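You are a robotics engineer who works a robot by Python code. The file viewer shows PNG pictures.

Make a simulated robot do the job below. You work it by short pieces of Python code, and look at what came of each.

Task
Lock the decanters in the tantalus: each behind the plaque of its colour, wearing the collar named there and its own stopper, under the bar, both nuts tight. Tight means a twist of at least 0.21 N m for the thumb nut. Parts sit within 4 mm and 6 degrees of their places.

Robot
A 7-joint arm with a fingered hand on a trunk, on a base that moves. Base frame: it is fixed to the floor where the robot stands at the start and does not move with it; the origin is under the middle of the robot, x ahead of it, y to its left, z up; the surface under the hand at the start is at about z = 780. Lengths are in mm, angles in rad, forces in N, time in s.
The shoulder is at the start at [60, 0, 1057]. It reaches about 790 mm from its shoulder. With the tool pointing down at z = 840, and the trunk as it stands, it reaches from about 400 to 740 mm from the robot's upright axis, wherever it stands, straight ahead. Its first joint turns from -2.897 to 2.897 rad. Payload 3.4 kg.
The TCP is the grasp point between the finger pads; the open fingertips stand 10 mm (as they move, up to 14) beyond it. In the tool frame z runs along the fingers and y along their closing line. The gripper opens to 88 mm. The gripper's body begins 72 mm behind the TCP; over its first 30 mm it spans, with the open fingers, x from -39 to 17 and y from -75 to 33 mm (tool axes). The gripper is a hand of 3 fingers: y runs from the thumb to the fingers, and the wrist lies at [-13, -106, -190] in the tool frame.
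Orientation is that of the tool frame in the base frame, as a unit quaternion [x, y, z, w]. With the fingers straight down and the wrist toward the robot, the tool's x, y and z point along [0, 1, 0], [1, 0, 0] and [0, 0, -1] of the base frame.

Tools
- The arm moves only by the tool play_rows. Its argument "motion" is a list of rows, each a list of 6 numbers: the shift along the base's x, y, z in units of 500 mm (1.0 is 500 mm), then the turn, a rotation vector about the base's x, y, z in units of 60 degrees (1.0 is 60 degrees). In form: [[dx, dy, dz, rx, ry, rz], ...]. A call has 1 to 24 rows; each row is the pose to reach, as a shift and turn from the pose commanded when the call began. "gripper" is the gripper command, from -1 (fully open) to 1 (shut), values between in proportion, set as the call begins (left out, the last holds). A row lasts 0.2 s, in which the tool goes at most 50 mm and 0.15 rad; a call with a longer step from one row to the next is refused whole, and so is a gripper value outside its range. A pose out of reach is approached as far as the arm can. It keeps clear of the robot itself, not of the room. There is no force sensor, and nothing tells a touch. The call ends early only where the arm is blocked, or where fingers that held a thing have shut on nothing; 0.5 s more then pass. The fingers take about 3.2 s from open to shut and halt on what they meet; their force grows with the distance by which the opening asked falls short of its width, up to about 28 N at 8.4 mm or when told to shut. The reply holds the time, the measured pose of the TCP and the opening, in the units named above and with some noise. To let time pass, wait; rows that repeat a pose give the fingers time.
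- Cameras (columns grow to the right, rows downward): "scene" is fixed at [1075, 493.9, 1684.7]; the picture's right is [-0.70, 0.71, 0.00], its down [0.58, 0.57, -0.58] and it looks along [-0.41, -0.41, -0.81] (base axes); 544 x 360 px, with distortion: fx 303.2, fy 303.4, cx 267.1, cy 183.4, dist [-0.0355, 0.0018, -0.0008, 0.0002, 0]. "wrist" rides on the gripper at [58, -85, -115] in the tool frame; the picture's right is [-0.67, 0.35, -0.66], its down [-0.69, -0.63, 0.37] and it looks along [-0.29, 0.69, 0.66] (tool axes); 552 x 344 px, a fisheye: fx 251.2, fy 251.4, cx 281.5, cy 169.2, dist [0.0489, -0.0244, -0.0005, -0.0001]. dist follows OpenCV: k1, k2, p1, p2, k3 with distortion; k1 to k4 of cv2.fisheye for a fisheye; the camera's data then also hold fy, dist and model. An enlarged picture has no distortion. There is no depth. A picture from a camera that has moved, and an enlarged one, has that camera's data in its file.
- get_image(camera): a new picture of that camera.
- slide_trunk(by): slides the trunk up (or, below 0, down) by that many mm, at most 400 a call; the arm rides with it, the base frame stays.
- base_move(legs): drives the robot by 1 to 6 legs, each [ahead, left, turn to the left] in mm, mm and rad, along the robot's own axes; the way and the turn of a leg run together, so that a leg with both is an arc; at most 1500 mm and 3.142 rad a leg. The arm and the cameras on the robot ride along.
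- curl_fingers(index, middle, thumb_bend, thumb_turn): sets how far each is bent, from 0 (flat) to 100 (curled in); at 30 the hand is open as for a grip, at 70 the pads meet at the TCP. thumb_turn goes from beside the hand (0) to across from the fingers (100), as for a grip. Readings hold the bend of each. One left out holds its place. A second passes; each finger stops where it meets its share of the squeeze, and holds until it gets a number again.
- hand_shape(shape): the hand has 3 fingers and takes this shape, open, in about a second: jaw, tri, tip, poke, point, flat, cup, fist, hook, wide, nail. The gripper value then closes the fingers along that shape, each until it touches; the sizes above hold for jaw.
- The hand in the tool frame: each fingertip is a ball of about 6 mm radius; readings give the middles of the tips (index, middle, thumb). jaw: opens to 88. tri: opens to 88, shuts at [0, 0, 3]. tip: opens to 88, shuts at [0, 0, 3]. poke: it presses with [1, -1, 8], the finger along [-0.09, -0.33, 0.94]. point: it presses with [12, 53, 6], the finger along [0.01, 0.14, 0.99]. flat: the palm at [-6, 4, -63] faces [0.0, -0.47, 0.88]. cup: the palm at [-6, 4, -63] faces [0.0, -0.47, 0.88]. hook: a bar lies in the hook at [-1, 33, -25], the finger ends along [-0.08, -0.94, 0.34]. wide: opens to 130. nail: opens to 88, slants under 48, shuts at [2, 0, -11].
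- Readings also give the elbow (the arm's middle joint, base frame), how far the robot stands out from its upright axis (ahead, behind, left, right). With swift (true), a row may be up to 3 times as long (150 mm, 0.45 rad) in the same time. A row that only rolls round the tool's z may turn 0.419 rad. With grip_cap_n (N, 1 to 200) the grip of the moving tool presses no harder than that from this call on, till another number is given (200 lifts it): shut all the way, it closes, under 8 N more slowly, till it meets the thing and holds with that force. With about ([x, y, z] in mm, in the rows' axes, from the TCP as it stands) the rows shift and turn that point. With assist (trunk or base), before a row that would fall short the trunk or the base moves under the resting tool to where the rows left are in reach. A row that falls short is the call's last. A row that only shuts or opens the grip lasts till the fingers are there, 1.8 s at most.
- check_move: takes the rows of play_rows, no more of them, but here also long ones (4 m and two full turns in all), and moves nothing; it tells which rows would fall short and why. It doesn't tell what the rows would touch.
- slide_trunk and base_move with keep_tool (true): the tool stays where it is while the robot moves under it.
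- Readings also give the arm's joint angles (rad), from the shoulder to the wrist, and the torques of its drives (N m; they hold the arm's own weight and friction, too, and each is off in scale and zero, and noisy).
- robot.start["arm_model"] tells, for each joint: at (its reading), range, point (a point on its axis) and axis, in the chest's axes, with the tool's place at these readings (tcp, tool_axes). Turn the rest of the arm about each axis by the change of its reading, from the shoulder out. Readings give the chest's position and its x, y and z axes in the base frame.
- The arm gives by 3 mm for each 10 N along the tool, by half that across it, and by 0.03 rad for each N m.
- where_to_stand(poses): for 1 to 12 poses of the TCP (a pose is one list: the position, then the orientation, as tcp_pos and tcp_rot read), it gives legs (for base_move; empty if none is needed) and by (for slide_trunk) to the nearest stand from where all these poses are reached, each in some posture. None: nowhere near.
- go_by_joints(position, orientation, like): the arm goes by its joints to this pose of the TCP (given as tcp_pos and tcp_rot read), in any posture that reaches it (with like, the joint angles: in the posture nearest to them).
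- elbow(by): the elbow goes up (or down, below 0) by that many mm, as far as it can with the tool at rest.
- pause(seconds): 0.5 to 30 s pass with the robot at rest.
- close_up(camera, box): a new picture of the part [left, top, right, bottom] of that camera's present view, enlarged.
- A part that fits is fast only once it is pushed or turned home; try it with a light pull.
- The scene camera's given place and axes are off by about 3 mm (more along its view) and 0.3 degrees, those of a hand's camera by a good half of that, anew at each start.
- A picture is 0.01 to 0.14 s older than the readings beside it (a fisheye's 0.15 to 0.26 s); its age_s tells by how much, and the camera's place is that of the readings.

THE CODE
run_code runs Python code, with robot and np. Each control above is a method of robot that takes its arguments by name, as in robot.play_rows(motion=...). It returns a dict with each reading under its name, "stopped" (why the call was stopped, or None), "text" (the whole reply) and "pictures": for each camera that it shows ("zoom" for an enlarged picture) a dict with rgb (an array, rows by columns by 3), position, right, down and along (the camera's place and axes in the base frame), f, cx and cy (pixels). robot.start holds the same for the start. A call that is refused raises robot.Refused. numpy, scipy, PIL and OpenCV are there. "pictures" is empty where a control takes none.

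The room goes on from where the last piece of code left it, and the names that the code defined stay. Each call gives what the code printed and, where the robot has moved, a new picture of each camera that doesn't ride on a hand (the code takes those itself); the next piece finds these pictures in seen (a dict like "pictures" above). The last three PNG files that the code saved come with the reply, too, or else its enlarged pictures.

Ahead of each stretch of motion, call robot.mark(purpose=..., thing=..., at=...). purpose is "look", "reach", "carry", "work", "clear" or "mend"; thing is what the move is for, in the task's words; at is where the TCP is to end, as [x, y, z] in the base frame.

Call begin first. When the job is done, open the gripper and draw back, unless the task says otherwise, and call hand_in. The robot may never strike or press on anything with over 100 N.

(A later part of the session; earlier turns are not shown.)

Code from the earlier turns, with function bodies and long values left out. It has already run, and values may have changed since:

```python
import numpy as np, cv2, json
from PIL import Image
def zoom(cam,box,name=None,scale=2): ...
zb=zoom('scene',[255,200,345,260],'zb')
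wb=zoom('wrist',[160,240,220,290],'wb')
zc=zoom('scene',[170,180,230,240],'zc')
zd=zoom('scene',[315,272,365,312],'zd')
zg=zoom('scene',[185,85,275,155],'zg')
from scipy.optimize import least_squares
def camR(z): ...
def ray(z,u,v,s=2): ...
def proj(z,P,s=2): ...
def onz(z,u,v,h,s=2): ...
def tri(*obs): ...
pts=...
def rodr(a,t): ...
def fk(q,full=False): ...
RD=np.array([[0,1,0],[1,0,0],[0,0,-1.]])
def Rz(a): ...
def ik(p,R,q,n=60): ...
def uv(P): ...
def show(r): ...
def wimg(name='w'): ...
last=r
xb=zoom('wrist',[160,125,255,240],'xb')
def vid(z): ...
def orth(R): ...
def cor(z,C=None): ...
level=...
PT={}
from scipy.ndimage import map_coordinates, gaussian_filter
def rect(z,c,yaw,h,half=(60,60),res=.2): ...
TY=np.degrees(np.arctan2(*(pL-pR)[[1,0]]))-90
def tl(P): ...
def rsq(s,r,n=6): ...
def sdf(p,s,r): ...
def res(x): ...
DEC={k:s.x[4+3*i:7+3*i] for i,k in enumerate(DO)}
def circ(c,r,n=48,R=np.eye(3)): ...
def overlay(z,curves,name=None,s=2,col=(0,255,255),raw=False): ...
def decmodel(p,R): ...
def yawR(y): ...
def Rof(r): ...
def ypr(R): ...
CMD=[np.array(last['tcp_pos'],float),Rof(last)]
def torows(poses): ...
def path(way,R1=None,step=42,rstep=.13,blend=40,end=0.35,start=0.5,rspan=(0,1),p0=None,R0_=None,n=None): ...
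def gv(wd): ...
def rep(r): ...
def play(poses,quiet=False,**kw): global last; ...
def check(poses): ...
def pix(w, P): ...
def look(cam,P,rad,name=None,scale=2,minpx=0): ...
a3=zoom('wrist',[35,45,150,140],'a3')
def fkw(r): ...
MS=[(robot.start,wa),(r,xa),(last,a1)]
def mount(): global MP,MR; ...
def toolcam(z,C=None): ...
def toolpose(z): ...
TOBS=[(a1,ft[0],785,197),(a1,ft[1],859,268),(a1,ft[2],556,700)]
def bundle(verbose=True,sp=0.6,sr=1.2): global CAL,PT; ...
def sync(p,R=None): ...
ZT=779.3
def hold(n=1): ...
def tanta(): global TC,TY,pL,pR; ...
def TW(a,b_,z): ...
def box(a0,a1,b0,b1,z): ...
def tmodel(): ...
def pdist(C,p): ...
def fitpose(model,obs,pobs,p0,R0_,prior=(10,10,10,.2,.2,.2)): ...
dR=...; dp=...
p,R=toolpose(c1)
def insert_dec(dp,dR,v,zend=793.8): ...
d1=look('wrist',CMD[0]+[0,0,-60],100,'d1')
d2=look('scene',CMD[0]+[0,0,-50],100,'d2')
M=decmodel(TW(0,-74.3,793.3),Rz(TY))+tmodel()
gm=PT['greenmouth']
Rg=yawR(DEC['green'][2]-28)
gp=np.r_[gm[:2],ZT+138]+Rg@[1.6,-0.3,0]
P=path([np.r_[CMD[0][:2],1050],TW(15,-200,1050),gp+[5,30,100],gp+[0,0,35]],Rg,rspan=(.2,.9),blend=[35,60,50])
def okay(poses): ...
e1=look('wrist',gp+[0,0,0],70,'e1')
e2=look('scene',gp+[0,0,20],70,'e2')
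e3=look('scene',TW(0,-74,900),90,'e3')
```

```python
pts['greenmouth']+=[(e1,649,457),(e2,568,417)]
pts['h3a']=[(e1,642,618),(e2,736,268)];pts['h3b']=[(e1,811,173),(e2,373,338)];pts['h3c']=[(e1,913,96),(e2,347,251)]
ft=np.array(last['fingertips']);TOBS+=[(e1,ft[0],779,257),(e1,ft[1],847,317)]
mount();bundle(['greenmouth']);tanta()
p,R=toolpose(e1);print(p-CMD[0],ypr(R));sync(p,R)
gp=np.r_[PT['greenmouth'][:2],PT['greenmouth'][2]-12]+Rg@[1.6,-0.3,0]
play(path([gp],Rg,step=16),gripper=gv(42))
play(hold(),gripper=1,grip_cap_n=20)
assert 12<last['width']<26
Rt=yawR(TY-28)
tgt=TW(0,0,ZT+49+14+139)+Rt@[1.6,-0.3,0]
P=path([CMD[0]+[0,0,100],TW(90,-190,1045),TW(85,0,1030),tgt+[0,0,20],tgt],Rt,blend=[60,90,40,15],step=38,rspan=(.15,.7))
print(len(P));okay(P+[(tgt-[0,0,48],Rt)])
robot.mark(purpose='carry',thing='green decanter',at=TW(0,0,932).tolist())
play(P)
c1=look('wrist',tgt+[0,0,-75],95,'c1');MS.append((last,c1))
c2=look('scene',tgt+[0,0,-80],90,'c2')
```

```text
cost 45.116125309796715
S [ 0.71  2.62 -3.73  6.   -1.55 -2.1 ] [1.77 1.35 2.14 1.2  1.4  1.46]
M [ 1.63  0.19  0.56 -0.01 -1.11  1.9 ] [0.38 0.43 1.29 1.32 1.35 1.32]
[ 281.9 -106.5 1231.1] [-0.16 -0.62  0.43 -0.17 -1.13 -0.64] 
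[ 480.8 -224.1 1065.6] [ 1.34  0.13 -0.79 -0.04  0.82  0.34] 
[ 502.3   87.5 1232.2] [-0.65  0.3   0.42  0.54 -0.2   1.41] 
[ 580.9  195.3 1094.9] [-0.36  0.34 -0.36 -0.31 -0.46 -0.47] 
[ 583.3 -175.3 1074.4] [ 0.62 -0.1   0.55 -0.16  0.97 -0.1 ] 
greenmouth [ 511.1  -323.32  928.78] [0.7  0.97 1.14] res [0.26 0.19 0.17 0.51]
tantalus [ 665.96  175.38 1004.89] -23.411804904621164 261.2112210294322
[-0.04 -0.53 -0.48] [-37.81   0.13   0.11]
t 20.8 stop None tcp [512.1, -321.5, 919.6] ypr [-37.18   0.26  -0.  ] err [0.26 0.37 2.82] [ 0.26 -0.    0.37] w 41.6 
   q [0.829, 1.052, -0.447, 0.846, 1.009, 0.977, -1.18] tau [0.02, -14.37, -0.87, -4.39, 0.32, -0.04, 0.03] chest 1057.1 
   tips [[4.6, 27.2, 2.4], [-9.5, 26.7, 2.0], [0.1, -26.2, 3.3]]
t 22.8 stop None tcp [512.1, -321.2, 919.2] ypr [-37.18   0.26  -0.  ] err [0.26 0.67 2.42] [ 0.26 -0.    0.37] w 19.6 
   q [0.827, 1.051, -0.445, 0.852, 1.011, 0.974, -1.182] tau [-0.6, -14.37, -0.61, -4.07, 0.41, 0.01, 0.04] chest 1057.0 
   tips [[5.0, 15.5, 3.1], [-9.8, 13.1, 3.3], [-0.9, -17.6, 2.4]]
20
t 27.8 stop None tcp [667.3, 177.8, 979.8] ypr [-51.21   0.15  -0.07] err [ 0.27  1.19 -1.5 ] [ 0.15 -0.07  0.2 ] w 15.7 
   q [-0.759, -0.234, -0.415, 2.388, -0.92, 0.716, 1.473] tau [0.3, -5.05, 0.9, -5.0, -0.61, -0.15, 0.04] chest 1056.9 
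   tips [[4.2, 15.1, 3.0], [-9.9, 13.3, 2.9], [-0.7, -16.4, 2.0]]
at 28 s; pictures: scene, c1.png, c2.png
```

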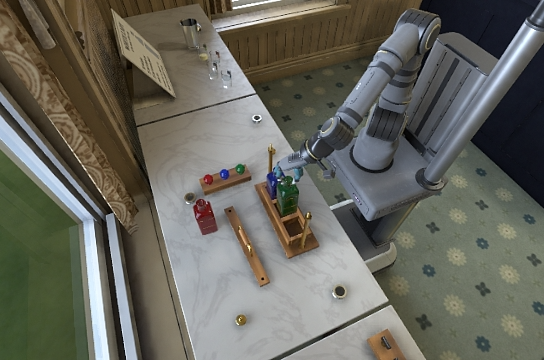

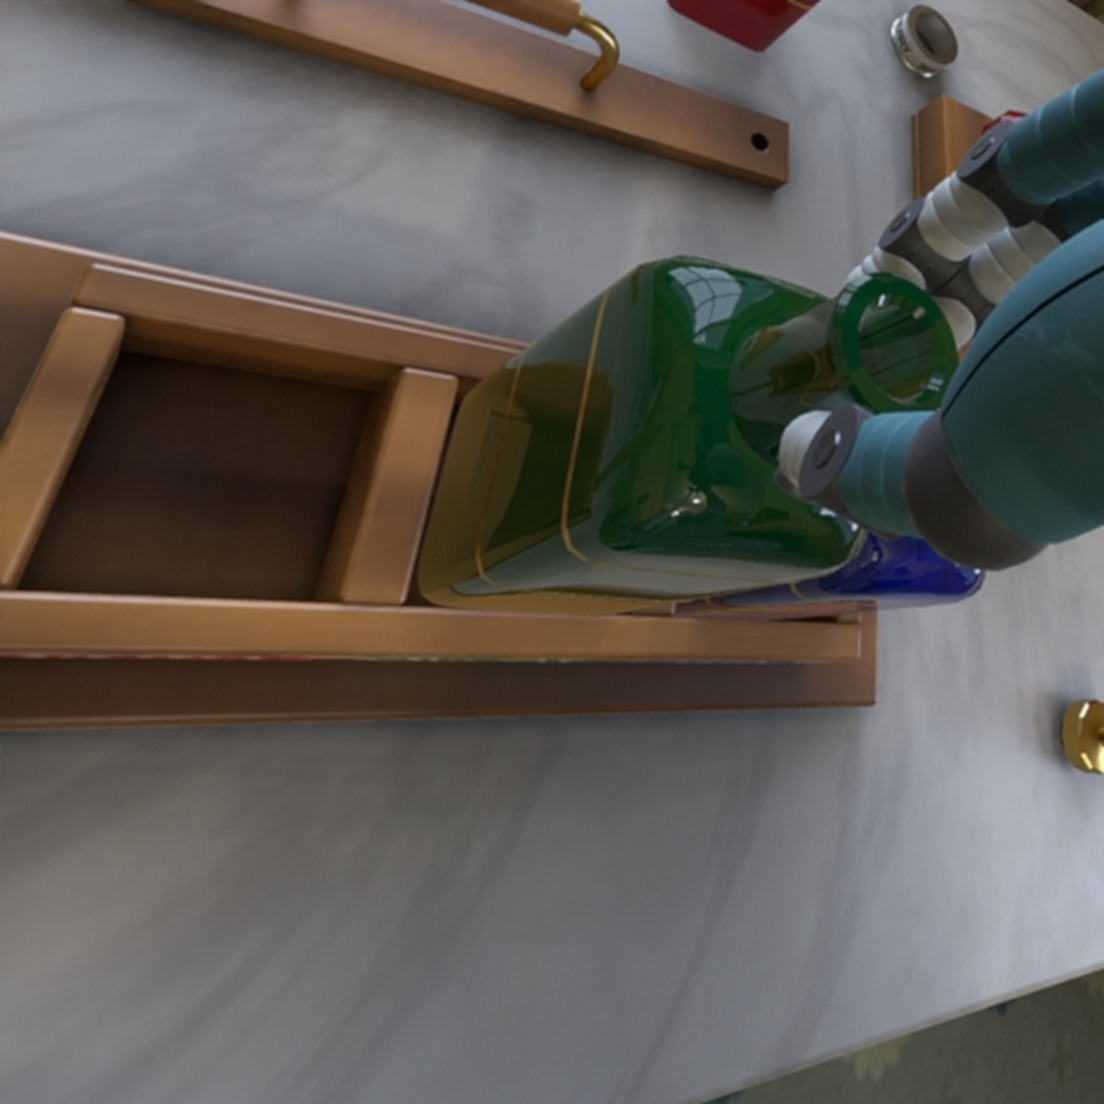

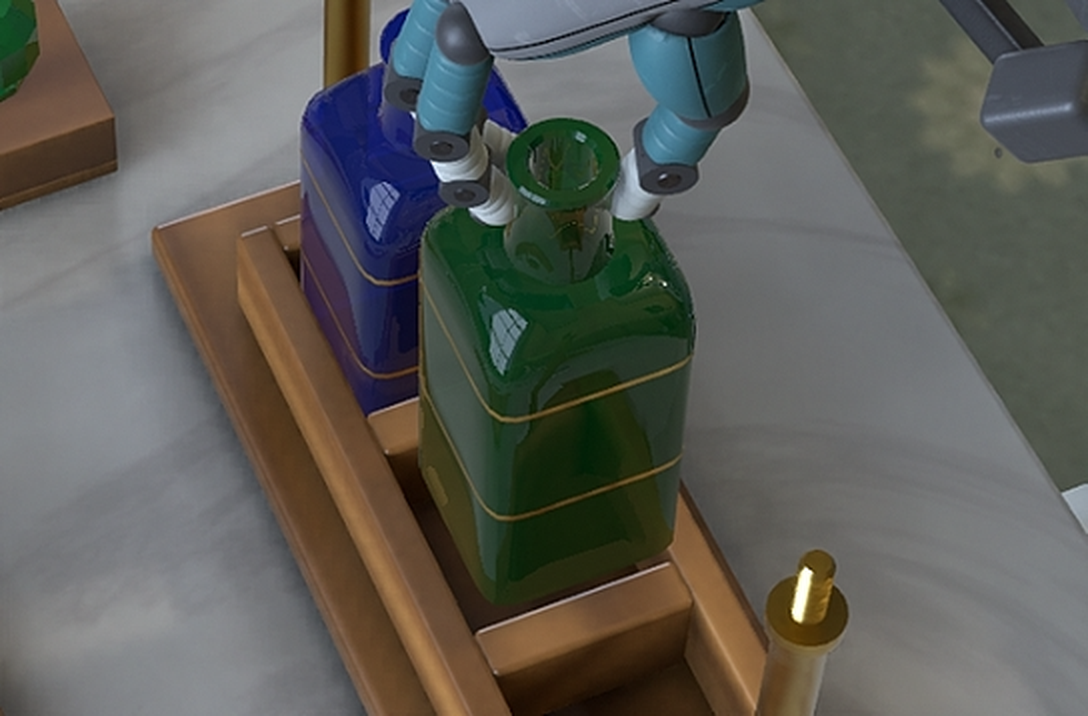

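```python
pts['base_nearR']+=[(c1,875,701)];pts['barholeR']+=[(c1,760,142)];pts['bar_farR']+=[(c1,789,123)];pts['rack4']+=[(c1,944,95)]
pts['d4']+=[(c1,459,378)];pts['d5']+=[(c1,404,603)];pts['d6']+=[(c1,126,317)];pts['f2']+=[(c1,121,350)];pts['box_farL']+=[(c1,93,265)]
pts['h4a']=[(c1,828,447),(c2,669,178)];pts['h4b']=[(c1,901,222),(c2,463,193)];pts['h4c']=[(c1,984,147),(c2,441,147)]
bundle(['f2','h4a']);tanta()
dp,dR=fitpose(decmodel,[(c1,2,[(602,310),(583,410),(565,510),(573,549),(720,564)]),(c1,1,[(514,385),(480,535),(482,574)]),(c2,2,[(535,415),(675,368),(485,398),(435,313)]),(c2,1,[(530,514),(665,466),(480,495),(435,417)])],[(c2,[0,0,150],563,159),(c1,[0,0,150],903,347)],TW(0,0,ZT+63),Rz(TY))
print('bottom',tl(dp),'top',tl(dp+dR@[0,0,150]),ypr(dR@RD))
p,R=toolpose(c1);print('tool',tl(p),ypr(R))
print('blue mouth',tl(onz(cor(e3),554,257,943.3)))
im1=overlay(c1,decmodel(dp,dR)+tmodel());im2=overlay(c2,decmodel(dp,dR)+tmodel())
Image.fromarray(np.hstack([im1[150:750,350:1000],im2[80:680,330:780]])).save('o.png')
```

```text
cost 47.13432381783775
S [ 1.63  2.34 -3.58  6.06 -1.9  -2.69] [1.63 1.17 1.99 1.13 1.4  1.33]
M [ 1.68  0.17  0.1   0.32 -1.53  1.41] [0.37 0.43 1.19 1.25 1.25 1.26]
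[ 281.9 -106.5 1231.1] [-0.16 -0.65  0.49 -0.19 -1.03 -0.64] 
[ 480.8 -224.1 1065.6] [ 1.35  0.19 -0.8  -0.08  0.83  0.33] 
[ 502.3   87.5 1232.2] [-0.67  0.46  0.41  0.43 -0.14  1.38] 
[ 580.9  195.3 1094.9] [-0.35  0.52 -0.45 -0.48 -0.51 -0.54] 
[ 583.3 -175.3 1074.4] [ 0.52 -0.08  0.52 -0.18  0.96 -0.06] 
[ 658.   279.2 1095.2] [-0.02 -0.41  0.    0.45 -0.2  -0.  ] 
f2 [732.7  258.66 796.48] [1.37 1.1  2.81] res [0.58 0.32 0.24]
h4a [655.67 200.32 994.17] [0.66 1.03 1.33] res [0.25 0.44]
tantalus [ 665.42  175.64 1005.23] -23.370431151036527 261.12517266168413
fit res [ -3.7  -1.3   0.1   1.3 -10.1  -3.6  -1.    1.3  -0.    3.2  -3.8   1.    1.6   3.   -2.1   2.3  -0.5   1.1   0.5   0.8]
bottom [ -2.11   3.88 839.85] top [  0.57   1.61 989.81] [-23.12   1.2    0.6 ]
tool [  0.78   2.21 980.04] [-51.11   0.27  -0.16]
blue mouth [ -0.55 -75.84 943.3 ]
at 28 s; pictures: o.png
```

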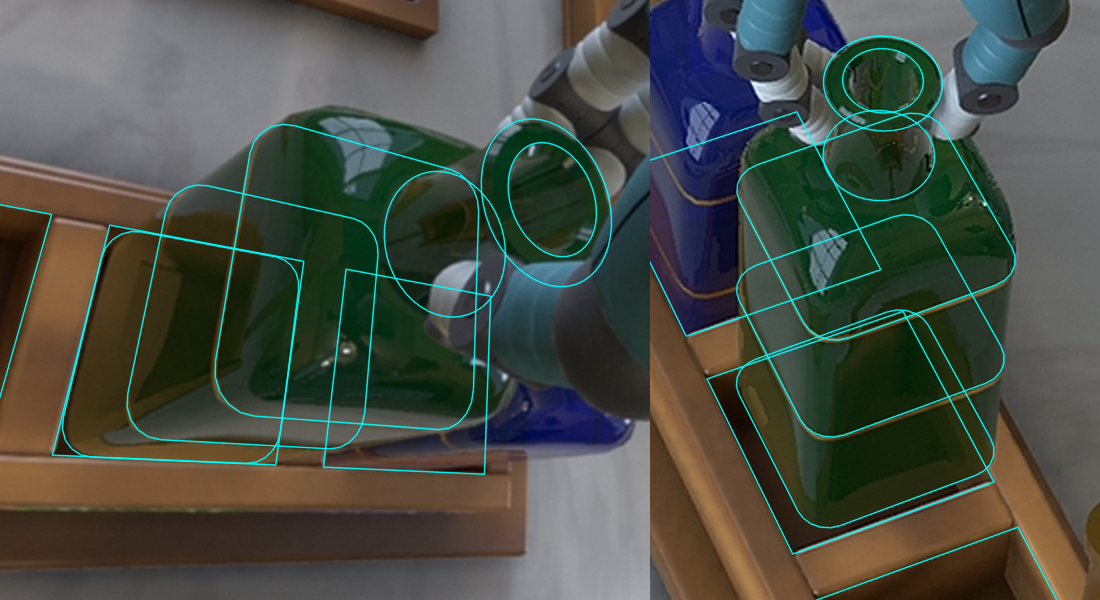

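```python
sync(p,R)
play(insert_dec(dp,dR,-0.2,zend=792.8))
d2=look('scene',CMD[0]+[0,0,-50],90)
overlay(d2,decmodel(TW(0,-.2,793.3),Rz(TY))[1:]+tmodel()[2:],'d2');
```

```text
t 29.6 stop None tcp [667.4, 175.3, 934.5] ypr [-51.21   0.15  -0.07] err [ 1.53 -0.41  1.47] [-0.12  0.09  0.15] w 15.7 
   q [-0.719, -0.112, -0.408, 2.449, -1.051, 0.569, 1.653] tau [-0.03, -5.38, 0.96, -4.58, -0.49, -0.05, 0.13] chest 1056.9 
   tips [[4.2, 15.1, 3.0], [-9.9, 13.3, 2.9], [-1.9, -17.4, 2.9]]
at 30 s; pictures: scene, d2.png
```

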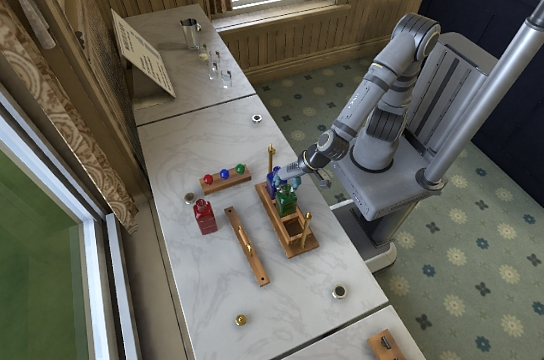

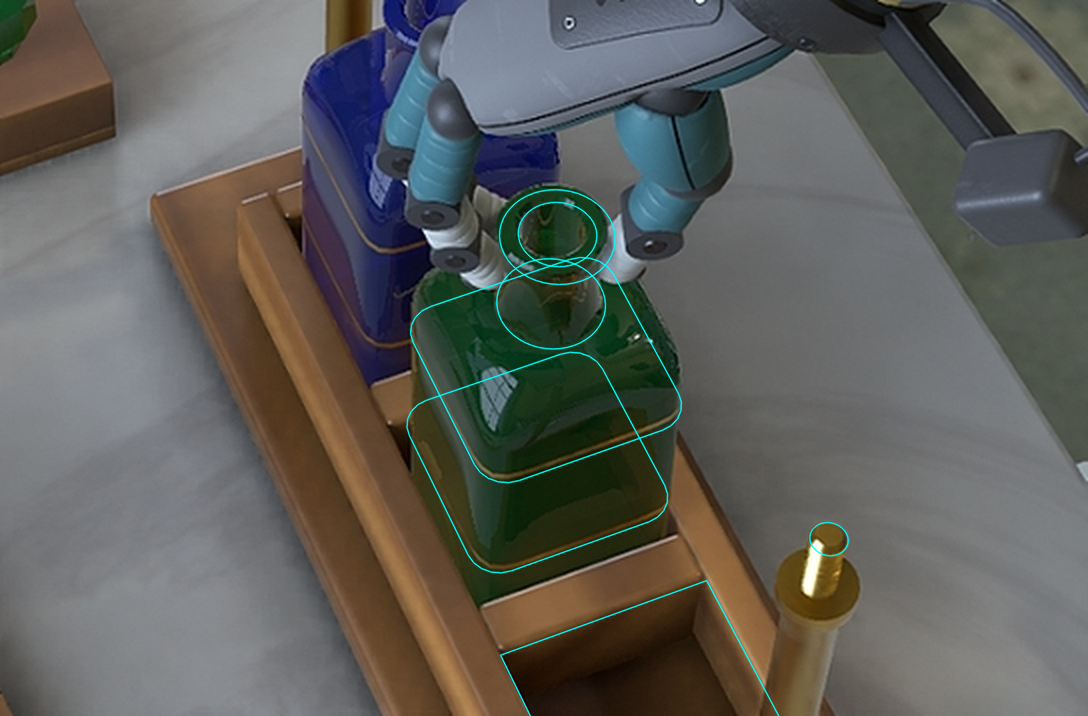

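```python
robot.mark(purpose='clear',thing='green decanter',at=(CMD[0]+[0,0,60]).tolist())
play(hold(2),gripper=gv(48))
rm=PT['redmouth'];Rr=yawR(DEC['red'][2]);gp=np.r_[rm[:2],rm[2]-12]+Rr@[1.6,-0.3,0]
P=path([np.r_[CMD[0][:2],1015],gp+[-15,5,90],gp+[0,0,35]],Rr,rspan=(.15,.85),blend=[35,40])
okay(P+[(gp,Rr)])
robot.mark(purpose='reach',thing='red decanter',at=gp.tolist())
play(P,gripper=gv(48))
e1=look('wrist',gp+[0,0,0],90,'e1');MS.append((last,e1))
e2=look('scene',gp+[0,0,20],70,'e2')
print(proj(cor(e1),rm),proj(cor(e2),rm))
```

```text
t 31.1 stop None tcp [666.9, 175.4, 934.1] ypr [-51.21   0.15  -0.07] err [ 1.03 -0.31  1.07] [-0.12  0.09  0.15] w 47.5 
   q [-0.719, -0.112, -0.407, 2.449, -1.052, 0.567, 1.656] tau [-0.23, -4.77, 0.74, -3.67, -0.26, 0.03, 0.05] chest 1056.9 
   tips [[5.1, 29.8, 3.8], [-9.1, 30.3, 3.1], [0.4, -31.0, 3.5]]
t 33.8 stop None tcp [876.5, 23.3, 956.3] ypr [-25.73  -0.34   0.33] err [ 0.3  -0.7   4.06] [-0.34  0.33 -0.29] w 47.5 
   q [-0.141, 0.696, -0.302, 1.302, 0.346, 0.539, -0.222] tau [0.12, -12.87, -0.39, -4.25, 0.09, -0.4, 0.04] chest 1056.9 
   tips [[5.1, 29.8, 3.8], [-9.1, 30.3, 3.1], [0.4, -31.0, 3.5]]
[[673.92 459.49]] [[550.09 385.25]]
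at 34 s; pictures: scene, e1.png, e2.png
```

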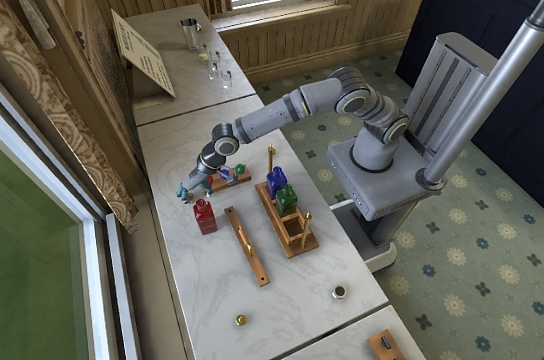

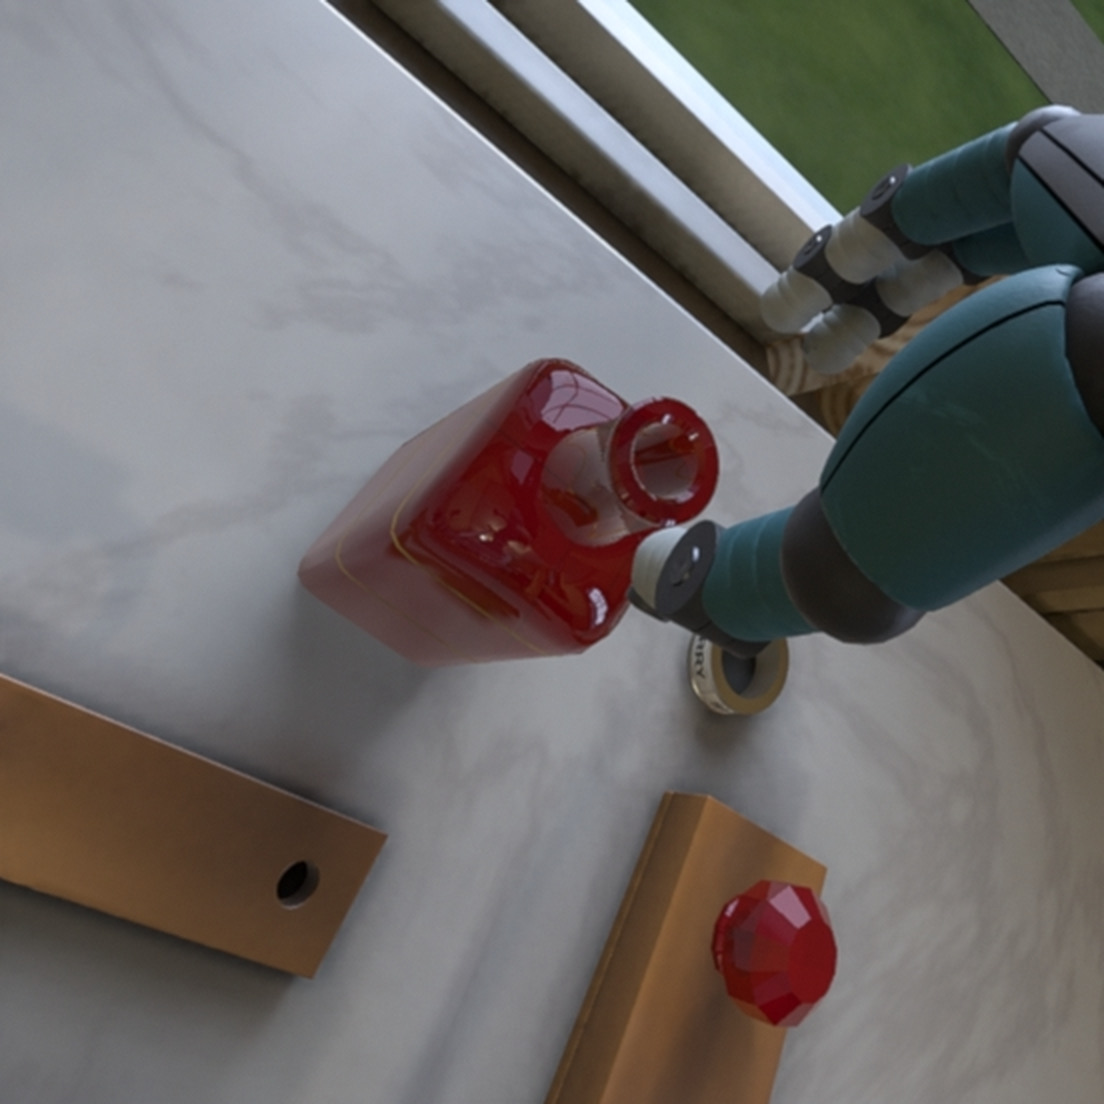

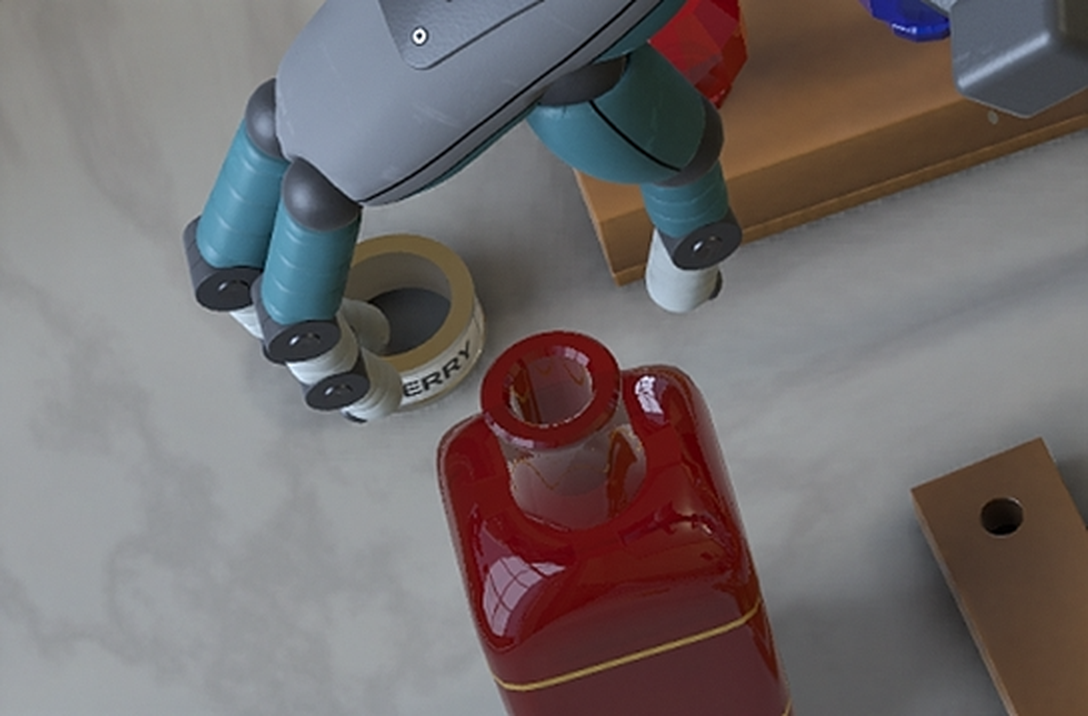

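```python
pts['redmouth']+=[(e1,668,460),(e2,551,386)];pts['bar_farR']+=[(e1,388,835),(e2,911,488)];pts['bar_nearR']+=[(e1,313,979),(e2,1042,437)];pts['barholeR']+=[(e1,298,884),(e2,1001,516)];pts['rack4']+=[(e1,710,795)];pts['rack3']+=[(e1,827,868)]
pts['h5a']=[(e1,686,568),(e2,707,245)];pts['h5b']=[(e1,812,249),(e2,337,390)];pts['h5c']=[(e1,885,189),(e2,304,340)]
mount();bundle(['redmouth']);tanta()
p,R=toolpose(e1);print(p-CMD[0],ypr(R));sync(p,R)
rm=PT['redmouth'];gp=np.r_[rm[:2],rm[2]-12]+Rr@[1.6,-0.3,0]
play(path([gp],Rr,step=16),gripper=gv(42))
play(hold(),gripper=1,grip_cap_n=20)
assert 12<last['width']<26
Rt=yawR(TY)
tgt=TW(0,73.5,ZT+49+14+139)+Rt@[1.6,-0.3,0]
P=path([CMD[0]+[0,0,95],TW(95,74,1015),tgt+[0,0,20],tgt],Rt,blend=[50,50,15],step=36,rspan=(.15,.7))
print(len(P));okay(P+[(tgt-[0,0,48],Rt)])
robot.mark(purpose='carry',thing='red decanter',at=TW(0,74,934).tolist())
play(P)
c1=look('wrist',tgt+[0,0,-75],95,'c1');MS.append((last,c1))
c2=look('scene',tgt+[0,0,-80],90,'c2')
```

```text
cost 68.67398154223221
S [ 1.58  0.99 -4.45  4.27 -1.97 -2.08] [1.56 1.04 1.78 0.97 1.33 1.18]
M [ 1.48 -0.14 -0.1  -1.68 -1.27  0.66] [0.37 0.43 1.19 1.21 1.19 1.16]
[ 281.9 -106.5 1231.1] [-0.15 -0.65  0.4   0.06 -1.19 -0.16] 
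[ 480.8 -224.1 1065.6] [ 1.21  0.41 -0.67 -0.21  0.82  0.23] 
[ 502.3   87.5 1232.2] [-0.88  0.67  1.18  1.41 -0.26  2.19] 
[ 580.9  195.3 1094.9] [-0.33  0.42 -0.29 -0.3  -0.65 -0.51] 
[ 583.3 -175.3 1074.4] [ 0.44  0.16  0.94 -0.5   1.68  0.34] 
[ 658.   279.2 1095.2] [ 0.   -0.6   0.05  0.79 -0.69  0.03] 
[ 827.2  111.4 1070.2] [ 0.11 -0.42 -1.46 -1.72  0.34 -1.63] 
redmouth [875.83  22.14 928.35] [0.66 0.8  0.99] res [0.78 0.78 0.18 2.89 0.31]
tantalus [ 665.42  175.64 1004.82] -23.353250934717806 261.16752463901514
[ 1.43 -1.18  4.74] [-25.6   -0.46   0.35]
t 35.0 stop None tcp [875.2, 23.5, 914.4] ypr [-25.58   0.12  -0.19] err [-1.05 -0.22 -1.95] [ 0.12 -0.19 -0.13] w 41.1 
   q [-0.106, 0.74, -0.248, 1.367, 0.377, 0.422, -0.267] tau [0.03, -13.54, -0.24, -4.08, 0.08, -0.39, 0.01] chest 1056.9 
   tips [[4.9, 26.3, 2.9], [-9.8, 27.3, 4.5], [0.0, -27.4, 2.6]]
t 36.9 stop None tcp [875.3, 24.4, 914.1] ypr [-25.58   0.12  -0.19] err [-0.95  0.68 -2.25] [ 0.12 -0.19 -0.13] w 17.6 
   q [-0.106, 0.742, -0.248, 1.363, 0.377, 0.422, -0.265] tau [0.23, -12.95, -0.71, -3.96, -0.07, -0.22, 0.0] chest 1056.7 
   tips [[3.9, 15.0, 3.7], [-9.8, 13.5, 2.8], [1.0, -16.5, 3.2]]
13
t 40.9 stop None tcp [694.1, 244.3, 977.5] ypr [-23.16   0.16  -0.45] err [-0.82 -0.41 -3.8 ] [ 0.16 -0.45  0.19] w 15.7 
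   q [-0.82, -0.23, -0.389, 2.4, -0.803, 0.468, 1.063] tau [-0.21, -4.84, 1.15, -5.73, -0.31, -0.44, 0.14] chest 1057.1 
   tips [[4.5, 16.1, 3.2], [-9.2, 13.8, 4.2], [1.0, -16.8, 1.4]]
at 41 s; pictures: scene, c1.png, c2.png
```

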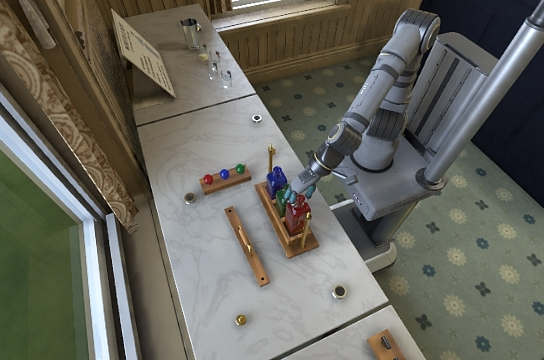

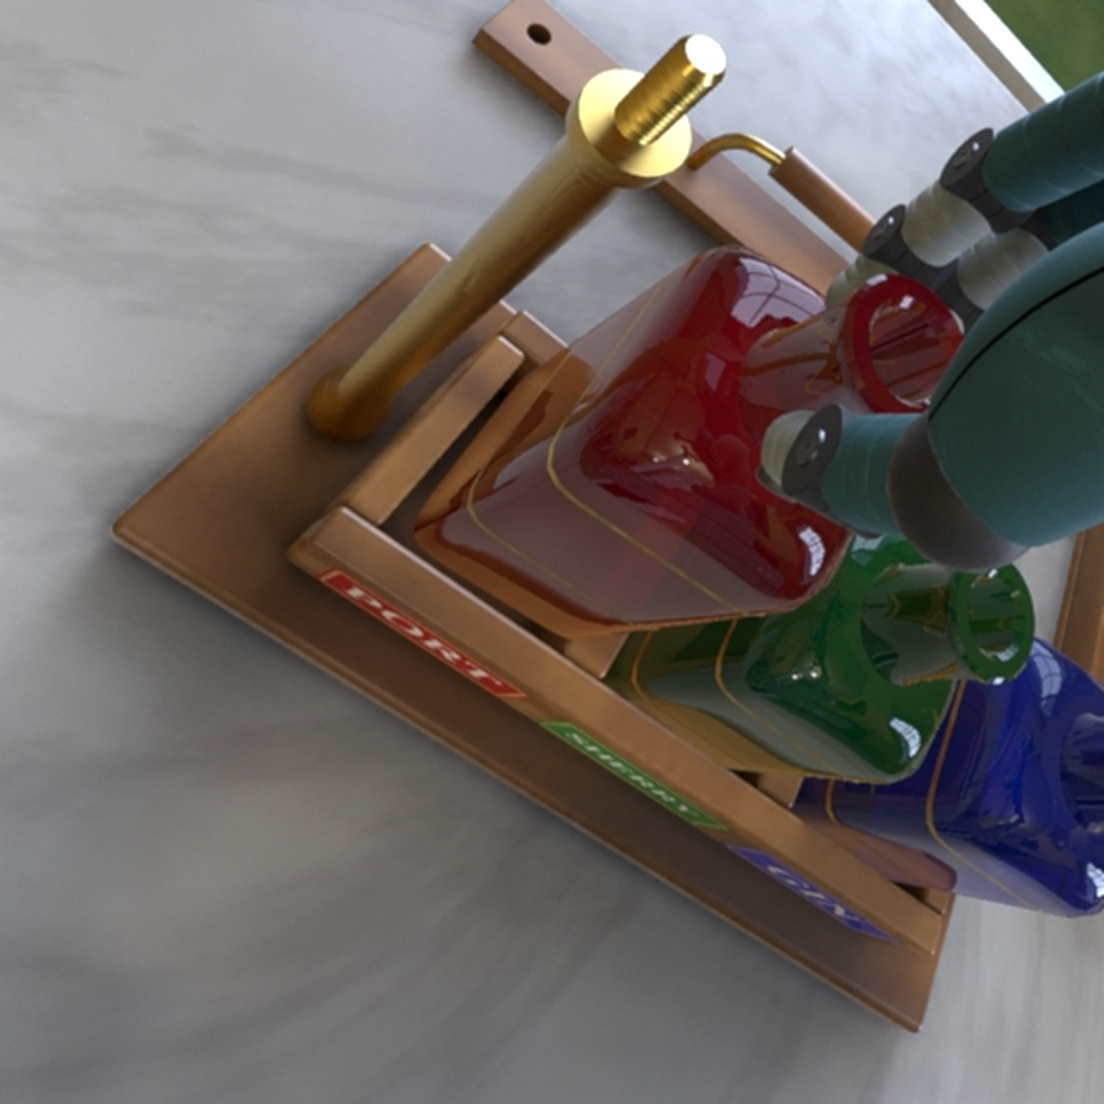

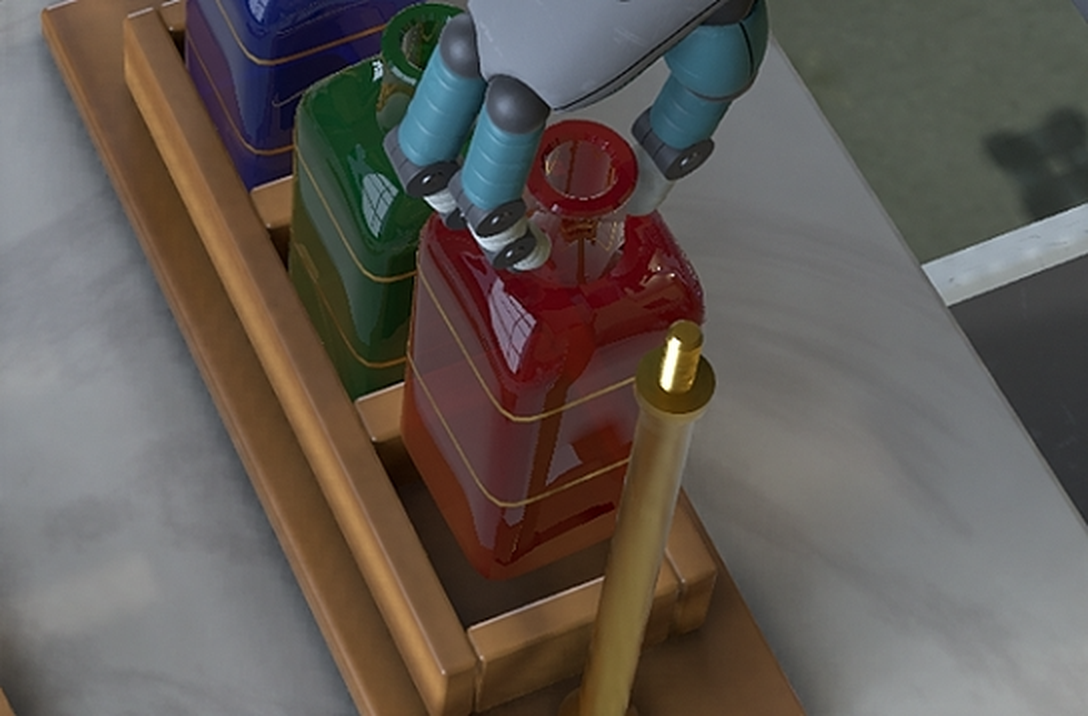

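```python
pts['base_nearR']+=[(c1,919,1026)];pts['barholeL']+=[(c1,538,34)];pts['base_nearL']+=[(c1,116,529)];pts['bar_nearL']+=[(c1,481,29)]
pts['d5']+=[(c1,604,680)];pts['d3']+=[(c1,791,807)];pts['d6']+=[(c1,527,357)];pts['box_farL']+=[(c1,522,311)]
pts['postL_top']=[(c1,705,55),(c2,685,334),(zb,651,149)];level.append(['postL_top','postR_top'])
pts['h6a']=[(c1,813,448),(c2,691,160)];pts['h6b']=[(c1,884,233),(c2,516,251)];pts['h6c']=[(c1,969,159),(c2,501,219)]
pts['redmouth']=[o for o in pts['redmouth'] if o[0] is not e1]
bundle(['postL_top','postR_top','h6a']);tanta()
dp,dR=fitpose(decmodel,[(c1,2,[(570,495),(650,553),(725,605),(550,465),(580,402)]),(c1,1,[(485,526),(570,587),(469,500)]),(c2,2,[(545,415),(630,381),(495,395),(430,280)]),(c2,1,[(530,500),(622,462),(480,483),(420,375)])],[(c2,[0,0,150],582,166),(c1,[0,0,150],912,349)],TW(0,74,ZT+63),Rz(TY))
print('bottom',tl(dp),'top',tl(dp+dR@[0,0,150]),ypr(dR@RD))
p,R=toolpose(c1);print('tool',tl(p),ypr(R))
for k in ('d1','d2','d3','d4','d5','d6','f1','f2'):print(k,tl(PT[k]))
im1=overlay(c1,decmodel(dp,dR)+tmodel());im2=overlay(c2,decmodel(dp,dR)+tmodel())
Image.fromarray(np.hstack([im1[150:750,350:1000],im2[80:680,330:780]])).save('o.png')
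```

```text
cost 61.15141146095961
S [ 1.35  1.55 -4.48  4.84 -1.88 -1.9 ] [1.48 1.   1.63 0.94 1.29 1.09]
M [ 1.41 -0.02 -0.19 -0.93 -0.79  1.1 ] [0.36 0.42 1.16 1.17 1.15 1.12]
[ 281.9 -106.5 1231.1] [-0.18 -0.56  0.56 -0.14 -1.23 -0.35] 
[ 480.8 -224.1 1065.6] [ 1.38  0.34 -0.63 -0.18  0.83  0.23] 
[ 502.3   87.5 1232.2] [-0.78  0.59  1.07  1.04 -0.32  1.94] 
[ 580.9  195.3 1094.9] [-0.31  0.39 -0.22 -0.32 -0.57 -0.48] 
[ 583.3 -175.3 1074.4] [ 0.61  0.09  0.98 -0.46  1.5   0.13] 
[ 638.   330.7 1091.3] [ 0.08 -0.55 -0.51  0.22 -0.05  0.62] 
[ 658.   279.2 1095.2] [-0.04 -0.64  0.16  0.73 -0.66  0.06] 
[ 827.2  111.4 1070.2] [-0.17  0.29 -1.   -1.14  0.57 -1.78] 
postR_top [ 613.78   55.73 1004.78] [0.6  0.72 0.96] res [0.62 1.72 0.6  0.79]
postL_top [ 717.01  295.37 1004.73] [0.69 0.82 0.97] res [0.09 0.21 0.21]
h6a [673.4  262.39 991.91] [0.65 0.85 1.06] res [0.06 0.1 ]
tantalus [ 665.4   175.55 1004.76] -23.303803320681965 260.9322215973346
fit res [-1.6  0.4  0.2 -0.6 -3.  -3.   0.6  0.6  0.6  0.6 -3.3 -2.   0.6  0.  -0.6  0.7  1.4 -0.1  1.8  0.1]
bottom [ -2.71  73.2  843.19] top [ -2.59  75.61 993.17] [-21.55  -0.83   0.41]
tool [ -1.3   75.4  977.03] [-23.23   0.27  -0.36]
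d1 [ 29.38 -44.41 826.74]
d2 [ 29.75 -30.11 825.94]
d3 [-28.13 -44.69 826.32]
d4 [ 29.28  29.91 827.72]
d5 [-28.37  29.21 826.62]
d6 [ 29.08 103.61 827.46]
f1 [ 28.85  28.46 798.12]
f2 [ 29.45 103.31 795.15]
at 41 s; pictures: o.png
```

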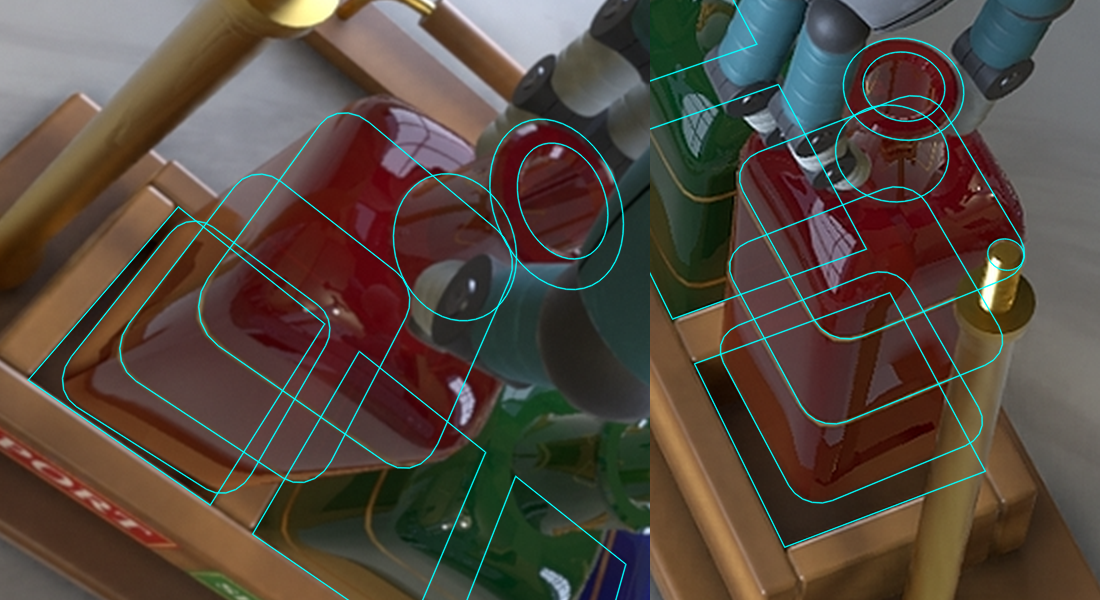

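```python
sync(p,R)
P=[(a+Rz(TY)@[.4,0,0],b_) for a,b_ in insert_dec(dp,dR,73.8,zend=793.8)]
play(P)
d2=look('scene',TW(0,20,890),130)
overlay(d2,sum([decmodel(TW(0,v,794.5),Rz(TY))[2:4] for v in(-74,0,74)],[])+tmodel()[3:],'d2');
```

```text
t 42.9 stop None tcp [696.5, 241.2, 929.4] ypr [-24.91   0.25  -0.39] err [ 0.39 -1.37  1.74] [-0.01 -0.02  0.07] w 15.7 
   q [-0.733, -0.079, -0.326, 2.449, -1.066, 0.321, 1.398] tau [-0.18, -6.45, 0.67, -4.58, -0.24, -0.1, 0.11] chest 1057.1 
   tips [[4.5, 16.1, 3.2], [-9.2, 13.8, 4.2], [1.0, -16.8, 1.4]]
at 43 s; pictures: scene, d2.png
```

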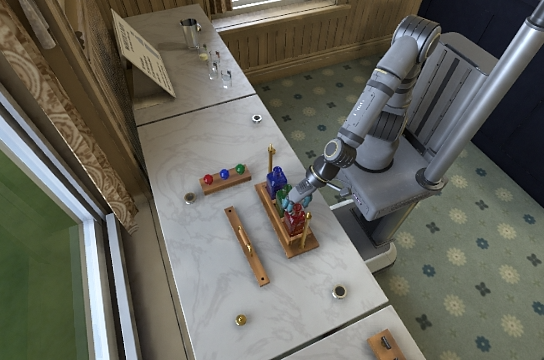

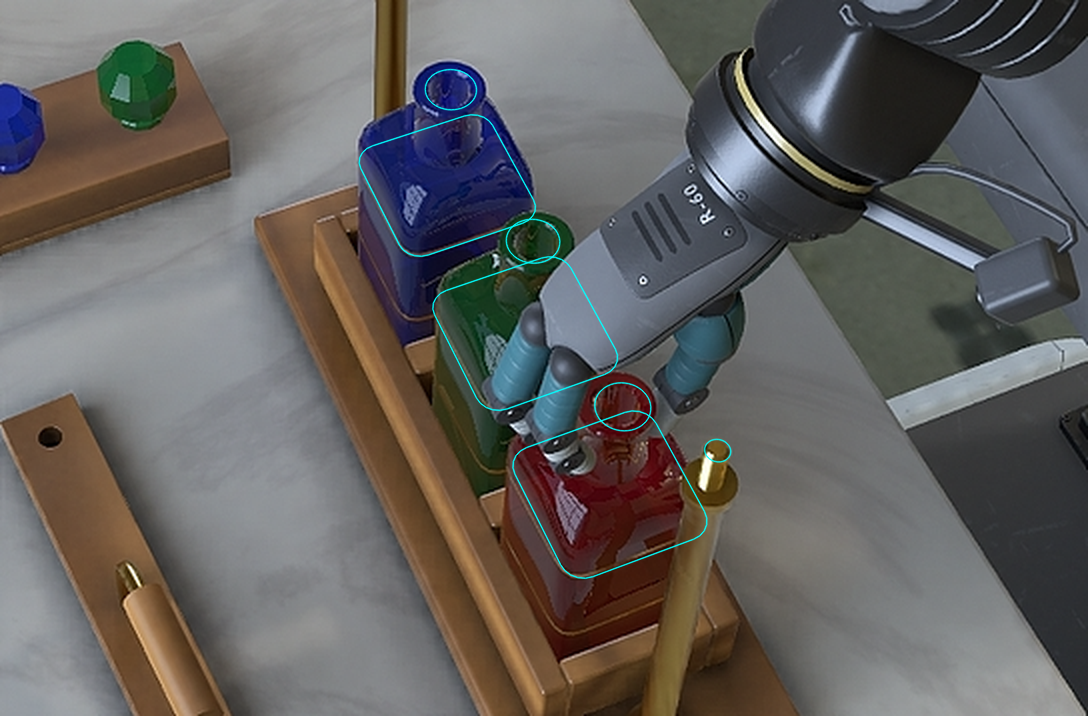

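```python
import time
def edges(z,C,search=5,sig=.7,zc=None):
    zc=cor(z) if zc is None else zc
    if '_g' not in z: z['_g']=gaussian_filter(np.sqrt(z['rgb'].astype(float))*16,(sig,sig,0))
    m=proj(zc,C,1);t=np.gradient(m,axis=0);t/=np.linalg.norm(t,axis=1)[:,None];n=np.stack([t[:,1],-t[:,0]],1)
    s=np.arange(-search,search+.01,.2);X=m[:,None]+s[None,:,None]*n[:,None]
    pr=np.stack([map_coordinates(z['_g'][...,c],[X[...,1],X[...,0]],order=3,mode='nearest') for c in range(3)],-1)
    g=np.linalg.norm(np.gradient(pr,.2,axis=1),axis=2)
    i=(g*np.exp(-(s/search)**2*.7)).argmax(1);k=np.arange(len(m))
    H,W=z['rgb'].shape[:2];E=X[k,i]
    ok=(i>0)&(i<len(s)-1)&(g[k,i]>3)&(E[:,0]>2)&(E[:,1]>2)&(E[:,0]<W-3)&(E[:,1]<H-3)
    return E,n,ok
def efit(fn,x0,ims,prior,searches=(8,4,2,1.5),verbose=True,camf=None):
    # fn(x,z)-> list of curves
    x=np.array(x0,float);x0=x.copy();zs=[(camf or cor)(z) for z in ims]
    for S in searches:
        D=[[edges(z,C,S,zc=zc) for C in fn(x,zc)] for z,zc in zip(ims,zs)]
        def res(x):
            o=[(((proj(zc,C,1)-E)*n).sum(1))[ok] for zc,d in zip(zs,D) for C,(E,n,ok) in zip(fn(x,zc),d)]
            return np.concatenate(o+[(x-x0)/prior])
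        s=least_squares(res,x,loss='cauchy',f_scale=max(S/5,.35));x=s.x
    rr=s.fun[:-len(x)]
    if verbose: print('efit',x,'n',len(rr),'inl',np.mean(np.abs(rr)<.6).round(2))
    return x
cG=onz(cor(zd),540,339,ZT+16)
f2=lambda x,z:[circ([x[0],x[1],ZT+16],x[2]),circ([x[0],x[1],ZT+16],x[3])]
x=efit(f2,[cG[0],cG[1],15.5,21],[zd],[5,5,3,3]);cG[:2]=x[:2]
for z in (zc,xb,a3): efit(f2,np.r_[PT['colSherry'][:2],15.5,21],[z],[5,5,3,3])
for z in (zg,wb): efit(f2,np.r_[PT['colPort'][:2],15.5,21],[z],[5,5,3,3])
robot.mark(purpose='clear',thing='red decanter',at=(CMD[0]+[0,0,100]).tolist())
play(hold(2),gripper=gv(50))
sync(CMD[0]+[0,0,.8])
Rc=yawR(0);gp=np.r_[cG[:2],ZT+13]+Rc@[1.6,0.3,0]
P=path([np.r_[CMD[0][:2],1065],TW(-25,235,1060),gp+[0,0,130],gp+[0,0,40]],Rc,rspan=(.2,.8),blend=[45,70,50])
okay(P+[(gp,Rc)])
robot.mark(purpose='reach',thing='GIN collar',at=gp.tolist())
play(P,gripper=gv(60));time.sleep(.3)
e1=look('wrist',gp+[0,0,15],65,'e1');MS.append((last,e1))
e2=look('scene',gp+[0,0,20],70,'e2')
e3=look('scene',TW(0,0,935),90,'e3')
print(proj(cor(e1),cG),proj(cor(e2),cG))
```

```text
efit [745.73 467.05  14.43  19.55] n 98 inl 0.87
efit [ 853.24 -106.03   14.43   19.54] n 98 inl 0.92
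efit [ 852.2  -105.85   14.13   19.7 ] n 98 inl 1.0
efit [ 852.71 -106.4    14.19   19.73] n 98 inl 1.0
efit [ 403.37 -229.57   14.25   14.25] n 98 inl 1.0
efit [ 402.44 -229.52   14.41   19.48] n 98 inl 0.96
t 45.3 stop None tcp [696.0, 241.4, 928.9] ypr [-24.91   0.15  -0.45] err [-0.11 -1.17  1.24] [-0.11 -0.09  0.07] w 50.7 
   q [-0.733, -0.079, -0.325, 2.45, -1.072, 0.321, 1.405] tau [-0.45, -5.48, 0.91, -3.49, -0.23, 0.0, 0.09] chest 1057.5 
   tips [[5.0, 30.9, 3.6], [-8.7, 31.1, 3.3], [0.2, -31.8, 3.7]]
t 48.6 stop None tcp [746.2, 469.3, 832.1] ypr [-0.16  0.16 -0.  ] err [ 0.17  0.65 -0.2 ] [ 0.16 -0.   -0.16] w 61.7 
   q [-1.468, 0.599, -0.581, 2.063, -1.122, 0.07, 1.77] tau [-0.02, -9.46, -1.23, -2.63, -0.13, 0.08, 0.07] chest 1057.2 
   tips [[5.1, 35.6, 3.9], [-8.8, 36.1, 4.5], [0.6, -37.0, 2.4]]
[[553.85 502.85]] [[516.86 386.99]]
at 49 s; pictures: scene, e1.png, e2.png, e3.png
```

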